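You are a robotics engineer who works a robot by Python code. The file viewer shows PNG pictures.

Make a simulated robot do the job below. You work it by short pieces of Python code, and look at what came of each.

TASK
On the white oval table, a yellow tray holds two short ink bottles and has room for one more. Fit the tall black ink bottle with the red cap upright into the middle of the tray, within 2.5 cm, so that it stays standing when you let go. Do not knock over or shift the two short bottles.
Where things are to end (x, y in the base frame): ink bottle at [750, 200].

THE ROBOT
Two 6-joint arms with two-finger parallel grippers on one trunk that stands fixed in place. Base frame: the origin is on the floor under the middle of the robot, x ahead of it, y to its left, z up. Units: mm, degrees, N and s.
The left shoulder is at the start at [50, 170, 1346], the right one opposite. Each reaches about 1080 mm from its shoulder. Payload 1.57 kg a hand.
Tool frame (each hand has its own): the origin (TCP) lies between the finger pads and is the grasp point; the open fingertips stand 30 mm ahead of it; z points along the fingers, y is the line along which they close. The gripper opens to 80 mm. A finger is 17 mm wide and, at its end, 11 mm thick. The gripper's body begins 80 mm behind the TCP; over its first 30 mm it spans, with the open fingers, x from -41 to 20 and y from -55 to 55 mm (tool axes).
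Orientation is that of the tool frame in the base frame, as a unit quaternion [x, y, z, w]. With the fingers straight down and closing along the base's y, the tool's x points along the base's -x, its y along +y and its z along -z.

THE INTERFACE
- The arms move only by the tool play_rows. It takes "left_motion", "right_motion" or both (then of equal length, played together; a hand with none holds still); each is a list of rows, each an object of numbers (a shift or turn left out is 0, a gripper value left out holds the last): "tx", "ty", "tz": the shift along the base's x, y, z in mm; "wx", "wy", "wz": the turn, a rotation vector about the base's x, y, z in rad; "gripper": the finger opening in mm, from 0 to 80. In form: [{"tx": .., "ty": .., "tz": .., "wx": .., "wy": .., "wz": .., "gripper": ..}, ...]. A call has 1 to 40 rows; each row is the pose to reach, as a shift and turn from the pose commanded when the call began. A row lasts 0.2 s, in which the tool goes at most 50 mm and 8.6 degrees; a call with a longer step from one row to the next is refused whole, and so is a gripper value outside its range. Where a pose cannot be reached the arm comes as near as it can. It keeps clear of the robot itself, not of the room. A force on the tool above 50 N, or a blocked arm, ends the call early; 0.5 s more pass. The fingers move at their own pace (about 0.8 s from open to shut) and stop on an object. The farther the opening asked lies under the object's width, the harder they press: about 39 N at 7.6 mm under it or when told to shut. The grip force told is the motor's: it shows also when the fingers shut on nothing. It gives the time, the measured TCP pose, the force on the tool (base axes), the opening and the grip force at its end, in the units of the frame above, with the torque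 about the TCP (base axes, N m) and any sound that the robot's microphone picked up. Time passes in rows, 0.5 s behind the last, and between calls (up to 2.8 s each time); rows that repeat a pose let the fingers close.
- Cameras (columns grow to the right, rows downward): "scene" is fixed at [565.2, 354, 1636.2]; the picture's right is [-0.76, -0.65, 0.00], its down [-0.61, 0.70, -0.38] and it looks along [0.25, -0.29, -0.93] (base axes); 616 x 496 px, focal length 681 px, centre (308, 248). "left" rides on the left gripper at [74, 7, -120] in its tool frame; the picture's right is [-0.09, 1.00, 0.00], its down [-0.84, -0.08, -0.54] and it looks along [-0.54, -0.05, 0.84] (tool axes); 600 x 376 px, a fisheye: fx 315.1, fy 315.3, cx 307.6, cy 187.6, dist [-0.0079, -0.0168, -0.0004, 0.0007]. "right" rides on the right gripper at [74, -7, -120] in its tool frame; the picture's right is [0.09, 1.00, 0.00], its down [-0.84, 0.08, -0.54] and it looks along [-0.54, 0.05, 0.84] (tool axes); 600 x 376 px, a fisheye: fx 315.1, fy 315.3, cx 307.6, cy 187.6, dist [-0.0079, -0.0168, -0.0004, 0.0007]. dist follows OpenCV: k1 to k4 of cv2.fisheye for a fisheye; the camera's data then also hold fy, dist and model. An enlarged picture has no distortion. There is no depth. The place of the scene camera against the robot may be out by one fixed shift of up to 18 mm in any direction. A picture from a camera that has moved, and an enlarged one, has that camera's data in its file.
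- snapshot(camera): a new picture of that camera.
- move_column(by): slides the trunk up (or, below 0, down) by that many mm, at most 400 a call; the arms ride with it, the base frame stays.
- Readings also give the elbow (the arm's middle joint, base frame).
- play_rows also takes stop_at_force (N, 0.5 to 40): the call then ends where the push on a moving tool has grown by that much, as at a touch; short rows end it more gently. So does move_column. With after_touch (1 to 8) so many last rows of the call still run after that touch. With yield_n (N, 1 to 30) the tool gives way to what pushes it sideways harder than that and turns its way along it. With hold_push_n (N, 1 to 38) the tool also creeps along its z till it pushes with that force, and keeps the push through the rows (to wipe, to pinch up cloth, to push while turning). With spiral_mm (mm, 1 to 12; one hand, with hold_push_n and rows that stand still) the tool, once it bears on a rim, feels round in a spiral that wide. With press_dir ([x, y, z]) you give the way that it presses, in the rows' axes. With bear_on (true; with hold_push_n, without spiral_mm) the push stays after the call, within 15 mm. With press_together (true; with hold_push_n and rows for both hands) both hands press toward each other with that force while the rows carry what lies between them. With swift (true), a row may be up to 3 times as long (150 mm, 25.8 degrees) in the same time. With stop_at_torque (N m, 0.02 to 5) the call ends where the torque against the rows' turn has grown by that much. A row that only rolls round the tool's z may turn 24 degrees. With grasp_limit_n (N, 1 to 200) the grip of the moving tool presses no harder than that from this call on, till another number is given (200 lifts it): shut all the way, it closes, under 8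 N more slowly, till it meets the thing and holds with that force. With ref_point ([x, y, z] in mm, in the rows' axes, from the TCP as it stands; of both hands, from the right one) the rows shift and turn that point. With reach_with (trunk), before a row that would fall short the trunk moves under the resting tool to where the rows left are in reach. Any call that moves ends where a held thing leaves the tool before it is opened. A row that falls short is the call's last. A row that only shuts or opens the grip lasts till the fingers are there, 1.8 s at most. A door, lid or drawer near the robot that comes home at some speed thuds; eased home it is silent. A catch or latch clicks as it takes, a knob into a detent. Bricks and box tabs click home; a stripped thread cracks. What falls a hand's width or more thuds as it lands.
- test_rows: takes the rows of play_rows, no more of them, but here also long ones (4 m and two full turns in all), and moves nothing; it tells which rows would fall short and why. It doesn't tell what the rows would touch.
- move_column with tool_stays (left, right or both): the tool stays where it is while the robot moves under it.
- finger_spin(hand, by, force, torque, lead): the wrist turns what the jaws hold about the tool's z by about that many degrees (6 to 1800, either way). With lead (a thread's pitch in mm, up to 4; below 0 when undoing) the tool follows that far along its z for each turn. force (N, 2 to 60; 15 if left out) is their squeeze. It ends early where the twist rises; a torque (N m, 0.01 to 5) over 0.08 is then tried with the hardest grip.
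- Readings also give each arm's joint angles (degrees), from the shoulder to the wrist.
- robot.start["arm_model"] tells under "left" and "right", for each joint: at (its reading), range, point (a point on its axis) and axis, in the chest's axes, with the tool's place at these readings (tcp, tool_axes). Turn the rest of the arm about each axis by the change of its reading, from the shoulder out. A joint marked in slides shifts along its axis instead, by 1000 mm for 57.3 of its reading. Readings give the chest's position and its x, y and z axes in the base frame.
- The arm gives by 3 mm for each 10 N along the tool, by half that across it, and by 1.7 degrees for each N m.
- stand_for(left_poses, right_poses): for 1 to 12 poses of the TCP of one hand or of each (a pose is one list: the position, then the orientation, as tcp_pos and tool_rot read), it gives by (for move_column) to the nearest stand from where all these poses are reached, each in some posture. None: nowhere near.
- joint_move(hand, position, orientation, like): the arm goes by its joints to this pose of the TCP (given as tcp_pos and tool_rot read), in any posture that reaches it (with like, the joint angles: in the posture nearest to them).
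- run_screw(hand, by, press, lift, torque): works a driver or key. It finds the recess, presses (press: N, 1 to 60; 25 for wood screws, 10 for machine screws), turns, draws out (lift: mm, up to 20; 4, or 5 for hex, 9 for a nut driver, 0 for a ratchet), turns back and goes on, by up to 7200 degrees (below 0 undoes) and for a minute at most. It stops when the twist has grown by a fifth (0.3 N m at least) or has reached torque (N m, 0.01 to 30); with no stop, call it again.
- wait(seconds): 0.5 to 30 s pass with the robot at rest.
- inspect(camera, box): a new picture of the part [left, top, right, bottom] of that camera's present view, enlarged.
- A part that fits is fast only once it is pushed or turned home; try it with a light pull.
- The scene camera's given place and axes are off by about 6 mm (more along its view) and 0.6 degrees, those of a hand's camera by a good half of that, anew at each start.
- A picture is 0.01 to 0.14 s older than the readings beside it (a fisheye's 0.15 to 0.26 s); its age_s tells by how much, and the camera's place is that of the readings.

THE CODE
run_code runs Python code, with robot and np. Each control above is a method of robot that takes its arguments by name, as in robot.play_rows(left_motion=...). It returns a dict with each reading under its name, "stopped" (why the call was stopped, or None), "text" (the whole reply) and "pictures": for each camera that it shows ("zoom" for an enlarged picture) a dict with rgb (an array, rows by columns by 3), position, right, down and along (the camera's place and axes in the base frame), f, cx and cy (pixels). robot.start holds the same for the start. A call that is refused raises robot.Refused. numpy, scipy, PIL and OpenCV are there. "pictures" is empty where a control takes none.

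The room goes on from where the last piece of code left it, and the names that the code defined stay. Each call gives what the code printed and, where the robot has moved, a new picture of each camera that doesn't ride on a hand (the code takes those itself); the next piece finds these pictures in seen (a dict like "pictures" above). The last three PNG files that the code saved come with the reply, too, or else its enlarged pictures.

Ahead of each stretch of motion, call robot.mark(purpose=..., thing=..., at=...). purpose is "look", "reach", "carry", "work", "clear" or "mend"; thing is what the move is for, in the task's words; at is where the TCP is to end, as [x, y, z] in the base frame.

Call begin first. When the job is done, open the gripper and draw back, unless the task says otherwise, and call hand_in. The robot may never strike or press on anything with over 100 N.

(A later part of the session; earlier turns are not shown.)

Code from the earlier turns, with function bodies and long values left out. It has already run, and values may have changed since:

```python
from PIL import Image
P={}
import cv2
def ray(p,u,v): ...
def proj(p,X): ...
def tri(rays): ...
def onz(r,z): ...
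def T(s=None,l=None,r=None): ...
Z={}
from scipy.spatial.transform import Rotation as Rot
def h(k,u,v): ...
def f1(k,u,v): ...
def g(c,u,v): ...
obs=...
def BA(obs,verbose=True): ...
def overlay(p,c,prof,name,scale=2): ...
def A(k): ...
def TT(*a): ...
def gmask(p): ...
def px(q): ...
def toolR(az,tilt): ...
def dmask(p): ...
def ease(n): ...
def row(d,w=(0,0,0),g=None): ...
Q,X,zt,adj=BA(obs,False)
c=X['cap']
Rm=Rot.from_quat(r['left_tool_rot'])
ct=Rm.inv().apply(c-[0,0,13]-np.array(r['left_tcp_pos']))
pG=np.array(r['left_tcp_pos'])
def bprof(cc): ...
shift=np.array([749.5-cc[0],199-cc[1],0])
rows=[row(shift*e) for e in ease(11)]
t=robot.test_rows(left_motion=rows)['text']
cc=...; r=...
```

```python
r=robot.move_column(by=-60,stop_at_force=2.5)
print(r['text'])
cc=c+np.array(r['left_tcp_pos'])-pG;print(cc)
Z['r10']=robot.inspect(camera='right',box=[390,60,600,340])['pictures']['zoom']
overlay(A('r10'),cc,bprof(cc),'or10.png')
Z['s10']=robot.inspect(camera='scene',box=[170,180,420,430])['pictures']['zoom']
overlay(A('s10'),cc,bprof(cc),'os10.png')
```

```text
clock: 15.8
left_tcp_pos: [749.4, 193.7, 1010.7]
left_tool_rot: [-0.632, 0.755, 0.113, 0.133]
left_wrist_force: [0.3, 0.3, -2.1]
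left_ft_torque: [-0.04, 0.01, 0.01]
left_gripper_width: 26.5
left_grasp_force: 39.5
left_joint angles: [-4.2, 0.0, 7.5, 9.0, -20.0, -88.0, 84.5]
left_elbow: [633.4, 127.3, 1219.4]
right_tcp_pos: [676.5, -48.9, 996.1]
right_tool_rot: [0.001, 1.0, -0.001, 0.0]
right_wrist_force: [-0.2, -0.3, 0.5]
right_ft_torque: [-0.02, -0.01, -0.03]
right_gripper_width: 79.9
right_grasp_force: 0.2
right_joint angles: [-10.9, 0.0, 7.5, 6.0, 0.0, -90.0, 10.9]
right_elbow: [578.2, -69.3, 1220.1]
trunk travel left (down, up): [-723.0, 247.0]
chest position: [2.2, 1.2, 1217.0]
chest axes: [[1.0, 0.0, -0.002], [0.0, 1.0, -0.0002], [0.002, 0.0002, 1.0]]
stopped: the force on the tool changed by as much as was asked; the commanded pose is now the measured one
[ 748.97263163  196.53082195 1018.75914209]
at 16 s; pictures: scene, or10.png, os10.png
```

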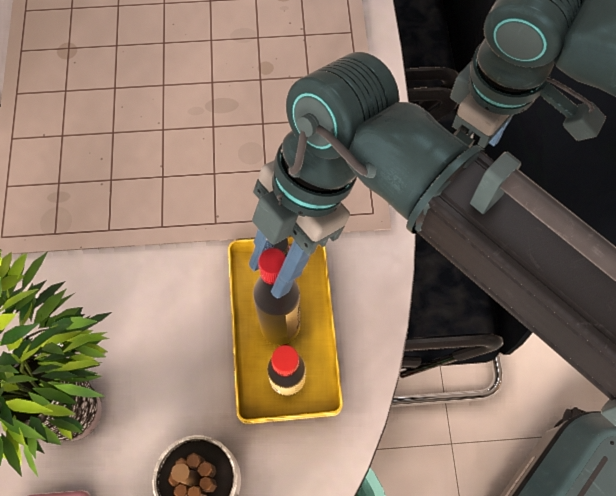

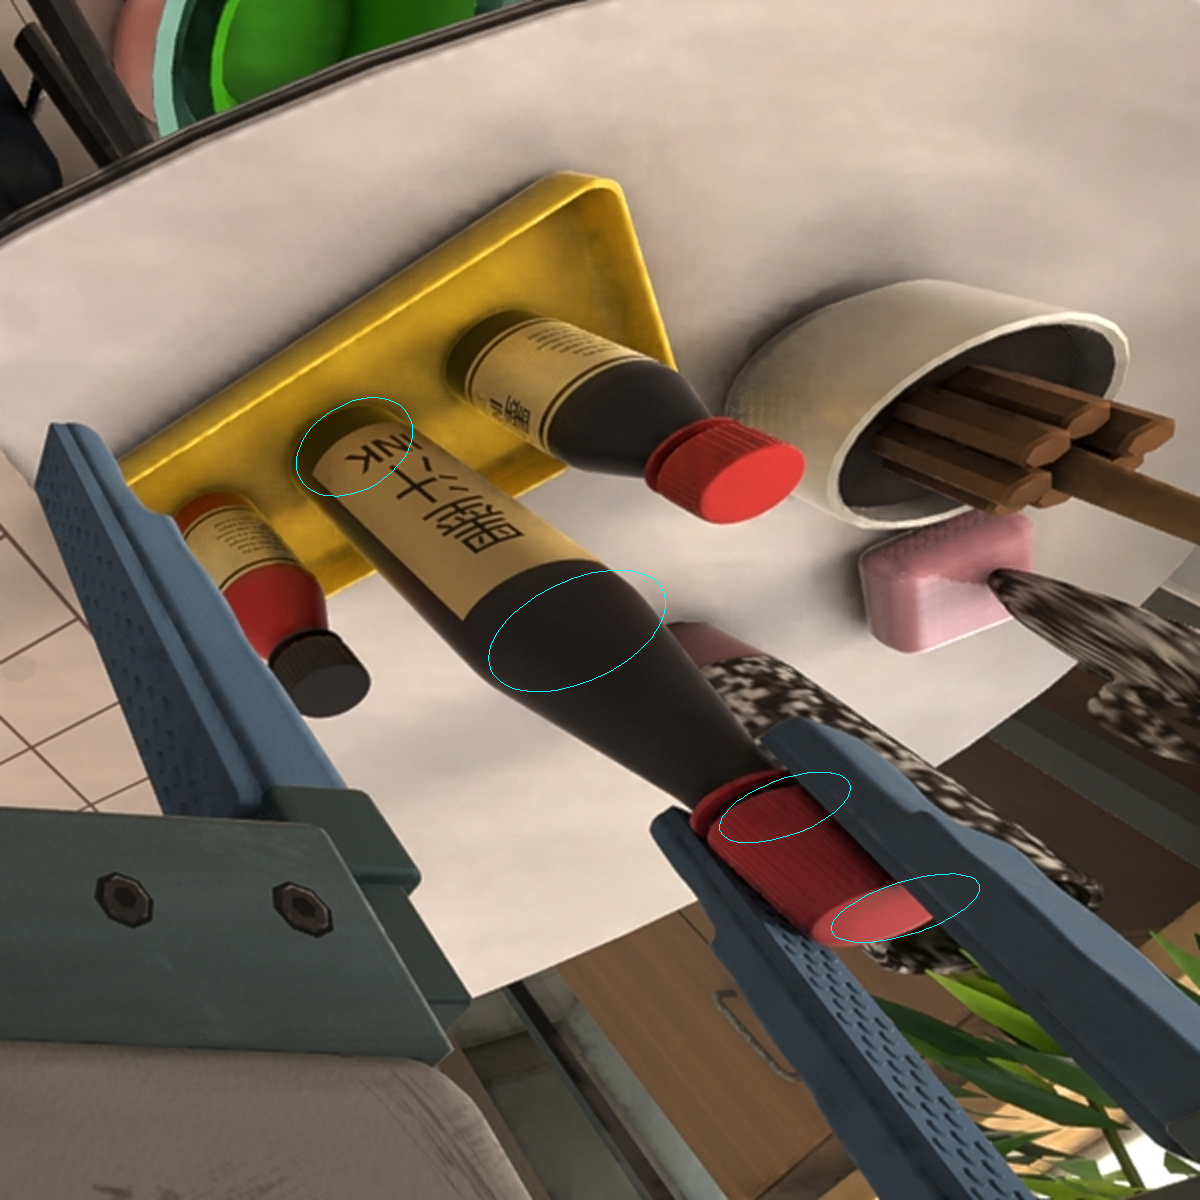

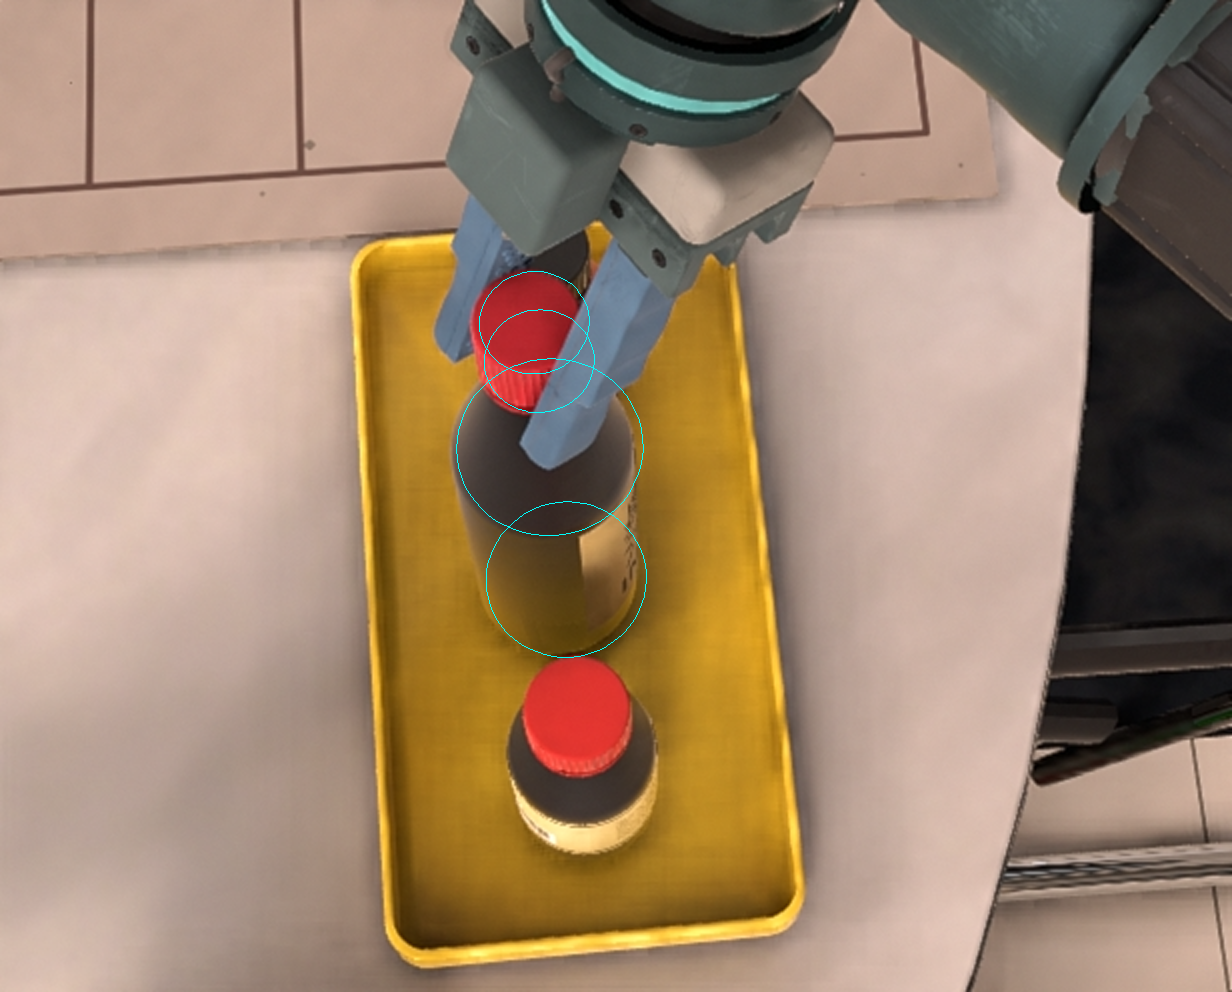

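```python
try:
    r=robot.move_column(by=-1.5)
    print(r['text'])
except robot.Refused as e:
    print('refused',e)
```

```text
clock: 16.5
left_tcp_pos: [749.5, 194.3, 1009.6]
left_tool_rot: [-0.632, 0.755, 0.112, 0.134]
left_wrist_force: [0.3, -0.2, 8.3]
left_ft_torque: [0.04, -0.06, 0.03]
left_gripper_width: 26.5
left_grasp_force: 38.9
left_joint angles: [-4.2, 0.0, 7.5, 9.0, -20.1, -87.9, 84.5]
left_elbow: [633.7, 130.9, 1217.6]
right_tcp_pos: [675.8, -48.0, 995.8]
right_tool_rot: [0.001, 1.0, -0.001, 0.0]
right_wrist_force: [-0.8, 0.3, -1.3]
right_ft_torque: [0.02, 0.02, -0.02]
right_gripper_width: 79.9
right_grasp_force: 0.1
right_joint angles: [-11.0, 0.0, 7.5, 6.0, 0.0, -90.0, 11.0]
right_elbow: [577.0, -67.6, 1218.6]
trunk travel left (down, up): [-722.0, 248.0]
chest position: [0.7, 0.9, 1217.8]
chest axes: [[1.0, 0.0, -0.0007], [0.0, 1.0, 0.0001], [0.0007, -0.0001, 1.0]]
at 17 s; pictures: scene
```

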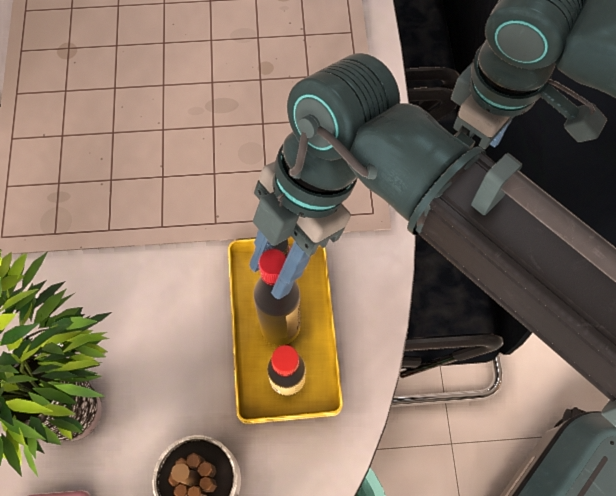

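```python
robot.mark(purpose='clear',thing='tall black ink bottle with the red cap',at=[750,194,1140])
r=robot.play_rows(left_motion=[dict(gripper=80)])
print(r['left_gripper_width'],r['left_wrist_force'],r['stopped'])
if r['left_gripper_width']>70 and not r['stopped']:
    r=robot.move_column(by=130)
print(r['text'])
Z['s11']=robot.inspect(camera='scene',box=[170,180,420,430])['pictures']['zoom']
Z['r11']=robot.inspect(camera='right',box=[340,40,590,240])['pictures']['zoom']
Z['l11']=robot.inspect(camera='left',box=[120,0,500,120])['pictures']['zoom']
for k in ['s11','r11','l11']:
    p=A(k);im=cv2.resize(p['rgb'],None,fx=2,fy=2,interpolation=cv2.INTER_CUBIC)
    for q in (X['sred'],X['sblk'],[750,200,c[2]+3]):
        uv=proj(p,q)*2;cv2.drawMarker(im,(int(uv[0]),int(uv[1])),(0,255,255),cv2.MARKER_CROSS,14,1)
    Image.fromarray(im).save(f'f{k}.png')
```

```text
80.1 [-0.7, -0.9, -0.6] None
clock: 20.2
left_tcp_pos: [751.0, 194.6, 1138.4]
left_tool_rot: [-0.632, 0.755, 0.112, 0.134]
left_wrist_force: [-0.7, 0.6, 0.1]
left_ft_torque: [-0.01, 0.02, 0.0]
left_gripper_width: 80.1
left_grasp_force: 0.0
left_joint angles: [-4.2, 0.0, 7.4, 9.0, -20.0, -87.9, 84.5]
left_elbow: [632.9, 127.2, 1346.2]
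right_tcp_pos: [676.3, -49.3, 1125.0]
right_tool_rot: [0.001, 1.0, -0.001, 0.0]
right_wrist_force: [0.0, -0.6, 0.1]
right_ft_torque: [0.01, -0.02, -0.03]
right_gripper_width: 79.9
right_grasp_force: 0.1
right_joint angles: [-11.0, 0.0, 7.5, 6.0, 0.0, -90.0, 11.0]
right_elbow: [577.3, -70.4, 1347.6]
trunk travel left (down, up): [-853.0, 117.0]
chest position: [0.9, -0.4, 1346.5]
chest axes: [[1.0, 0.0, -0.0016], [0.0, 1.0, -0.0001], [0.0016, 0.0001, 1.0]]
at 20 s; pictures: scene, fs11.png, fr11.png, fl11.png
```

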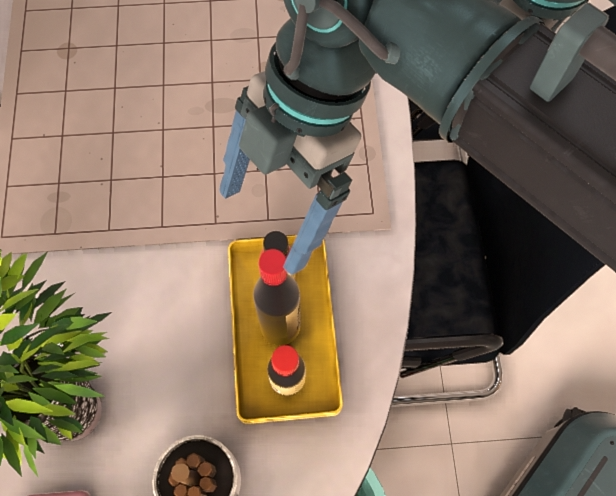

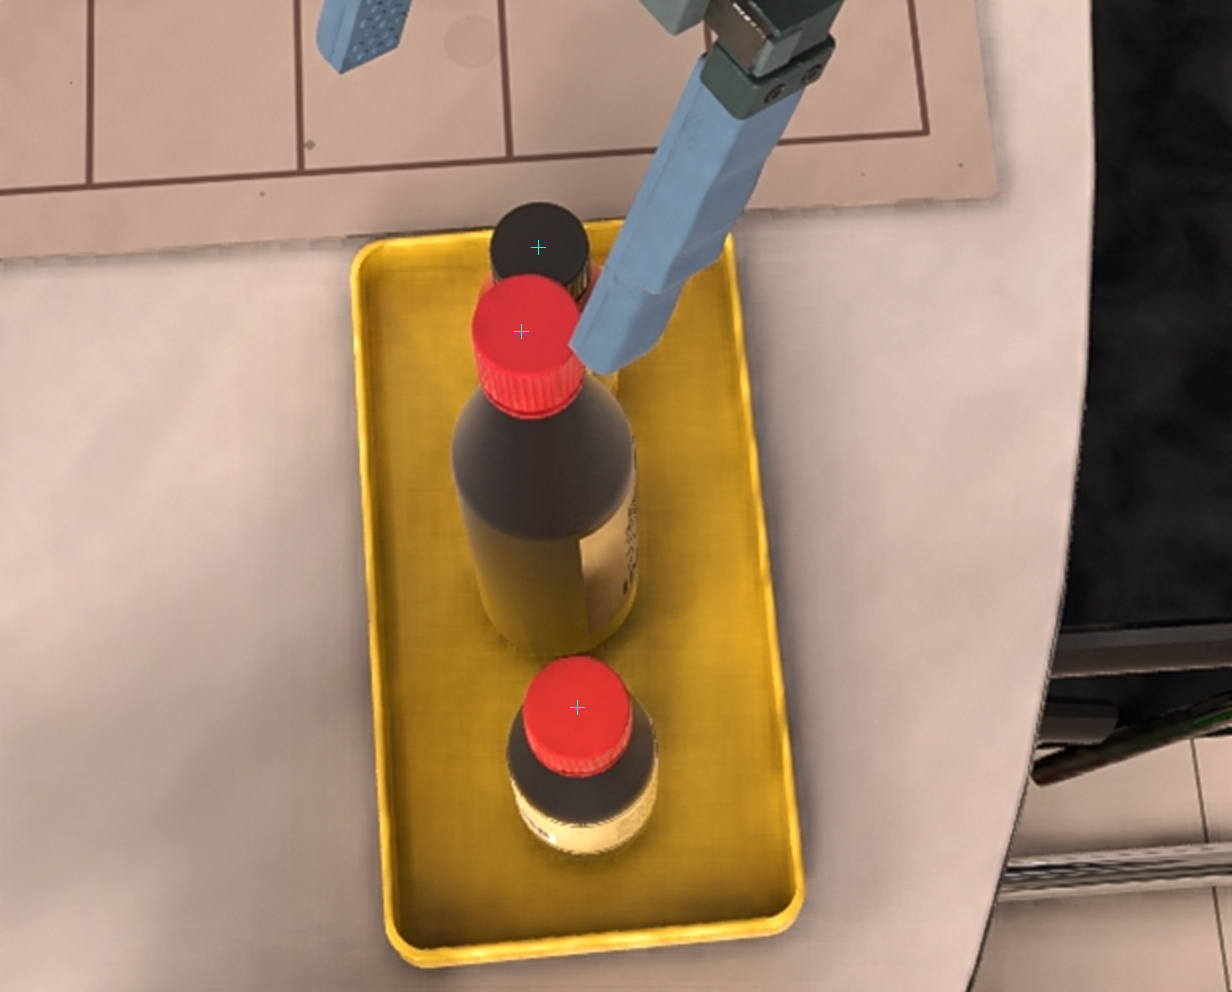

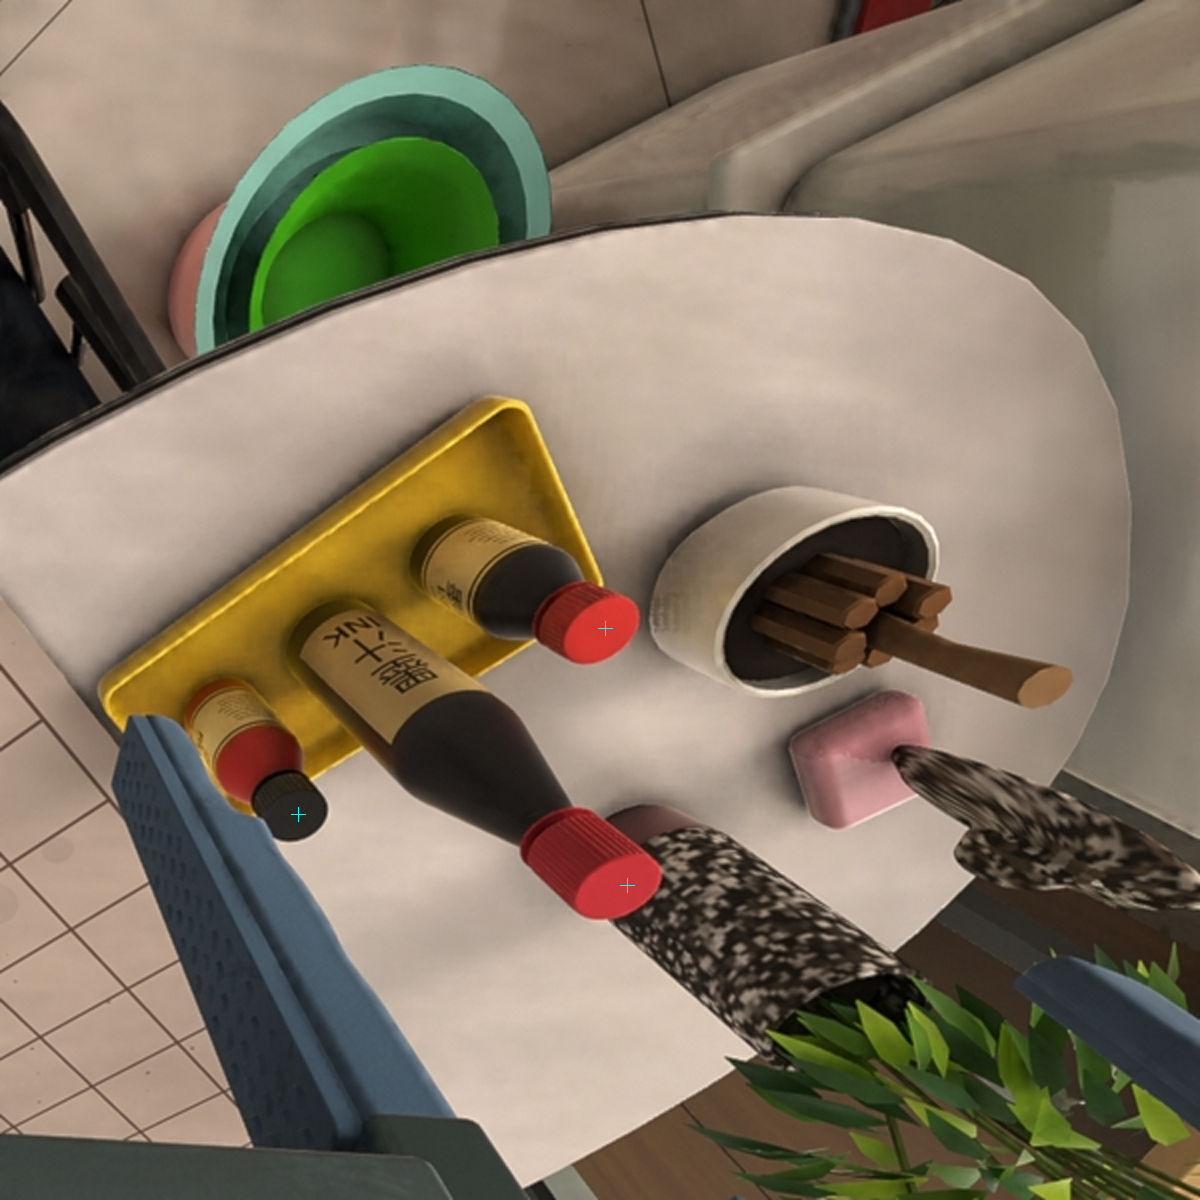

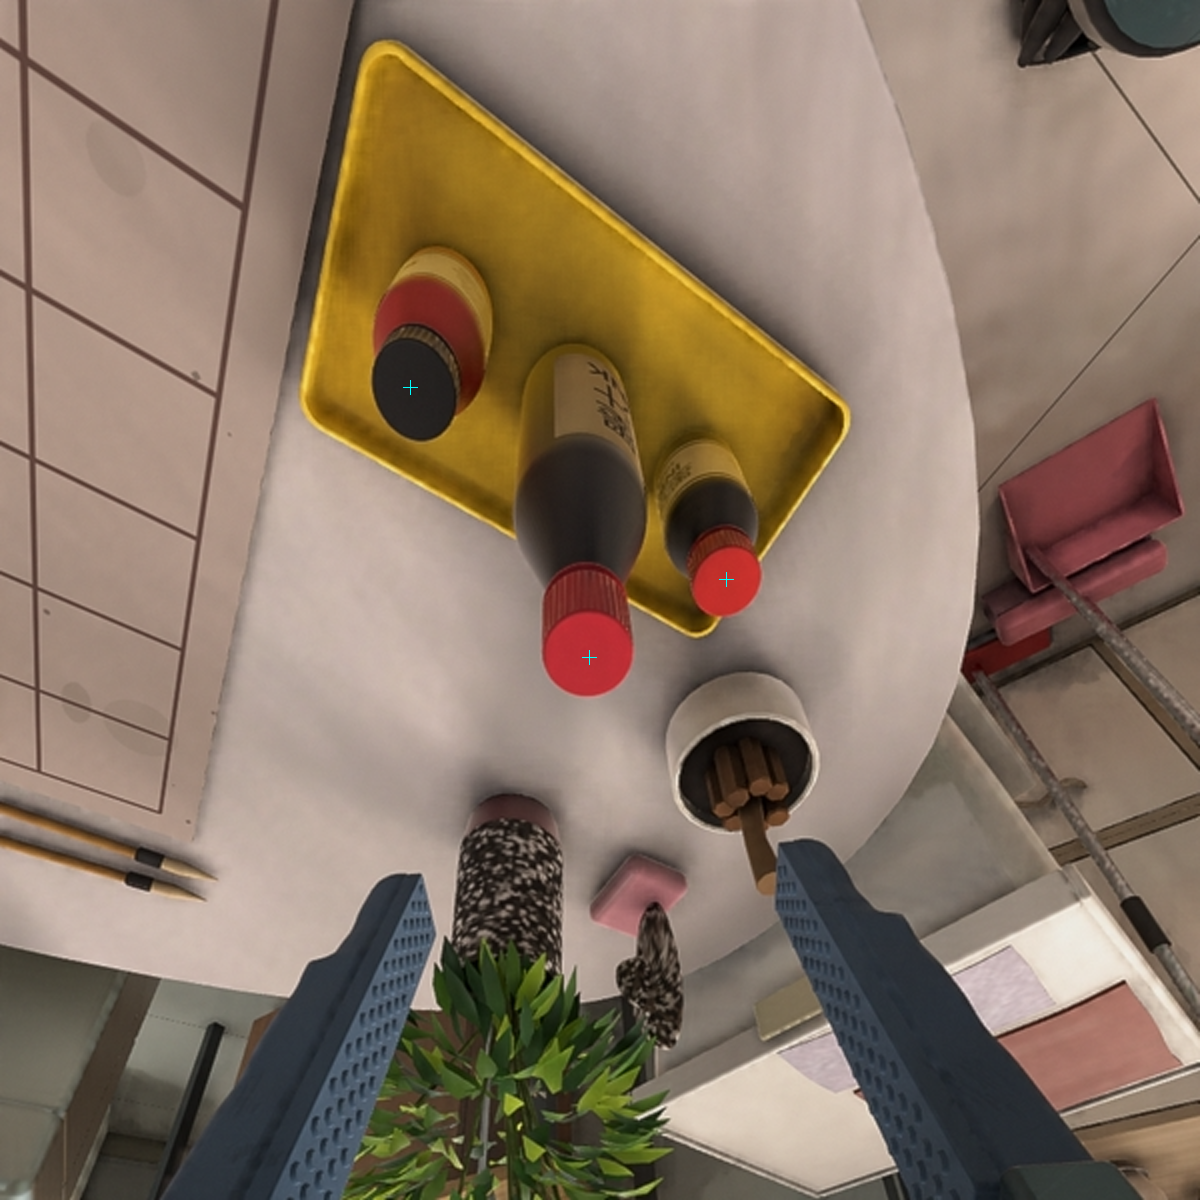

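Request:
hand_in()

```text
Handed in.
```

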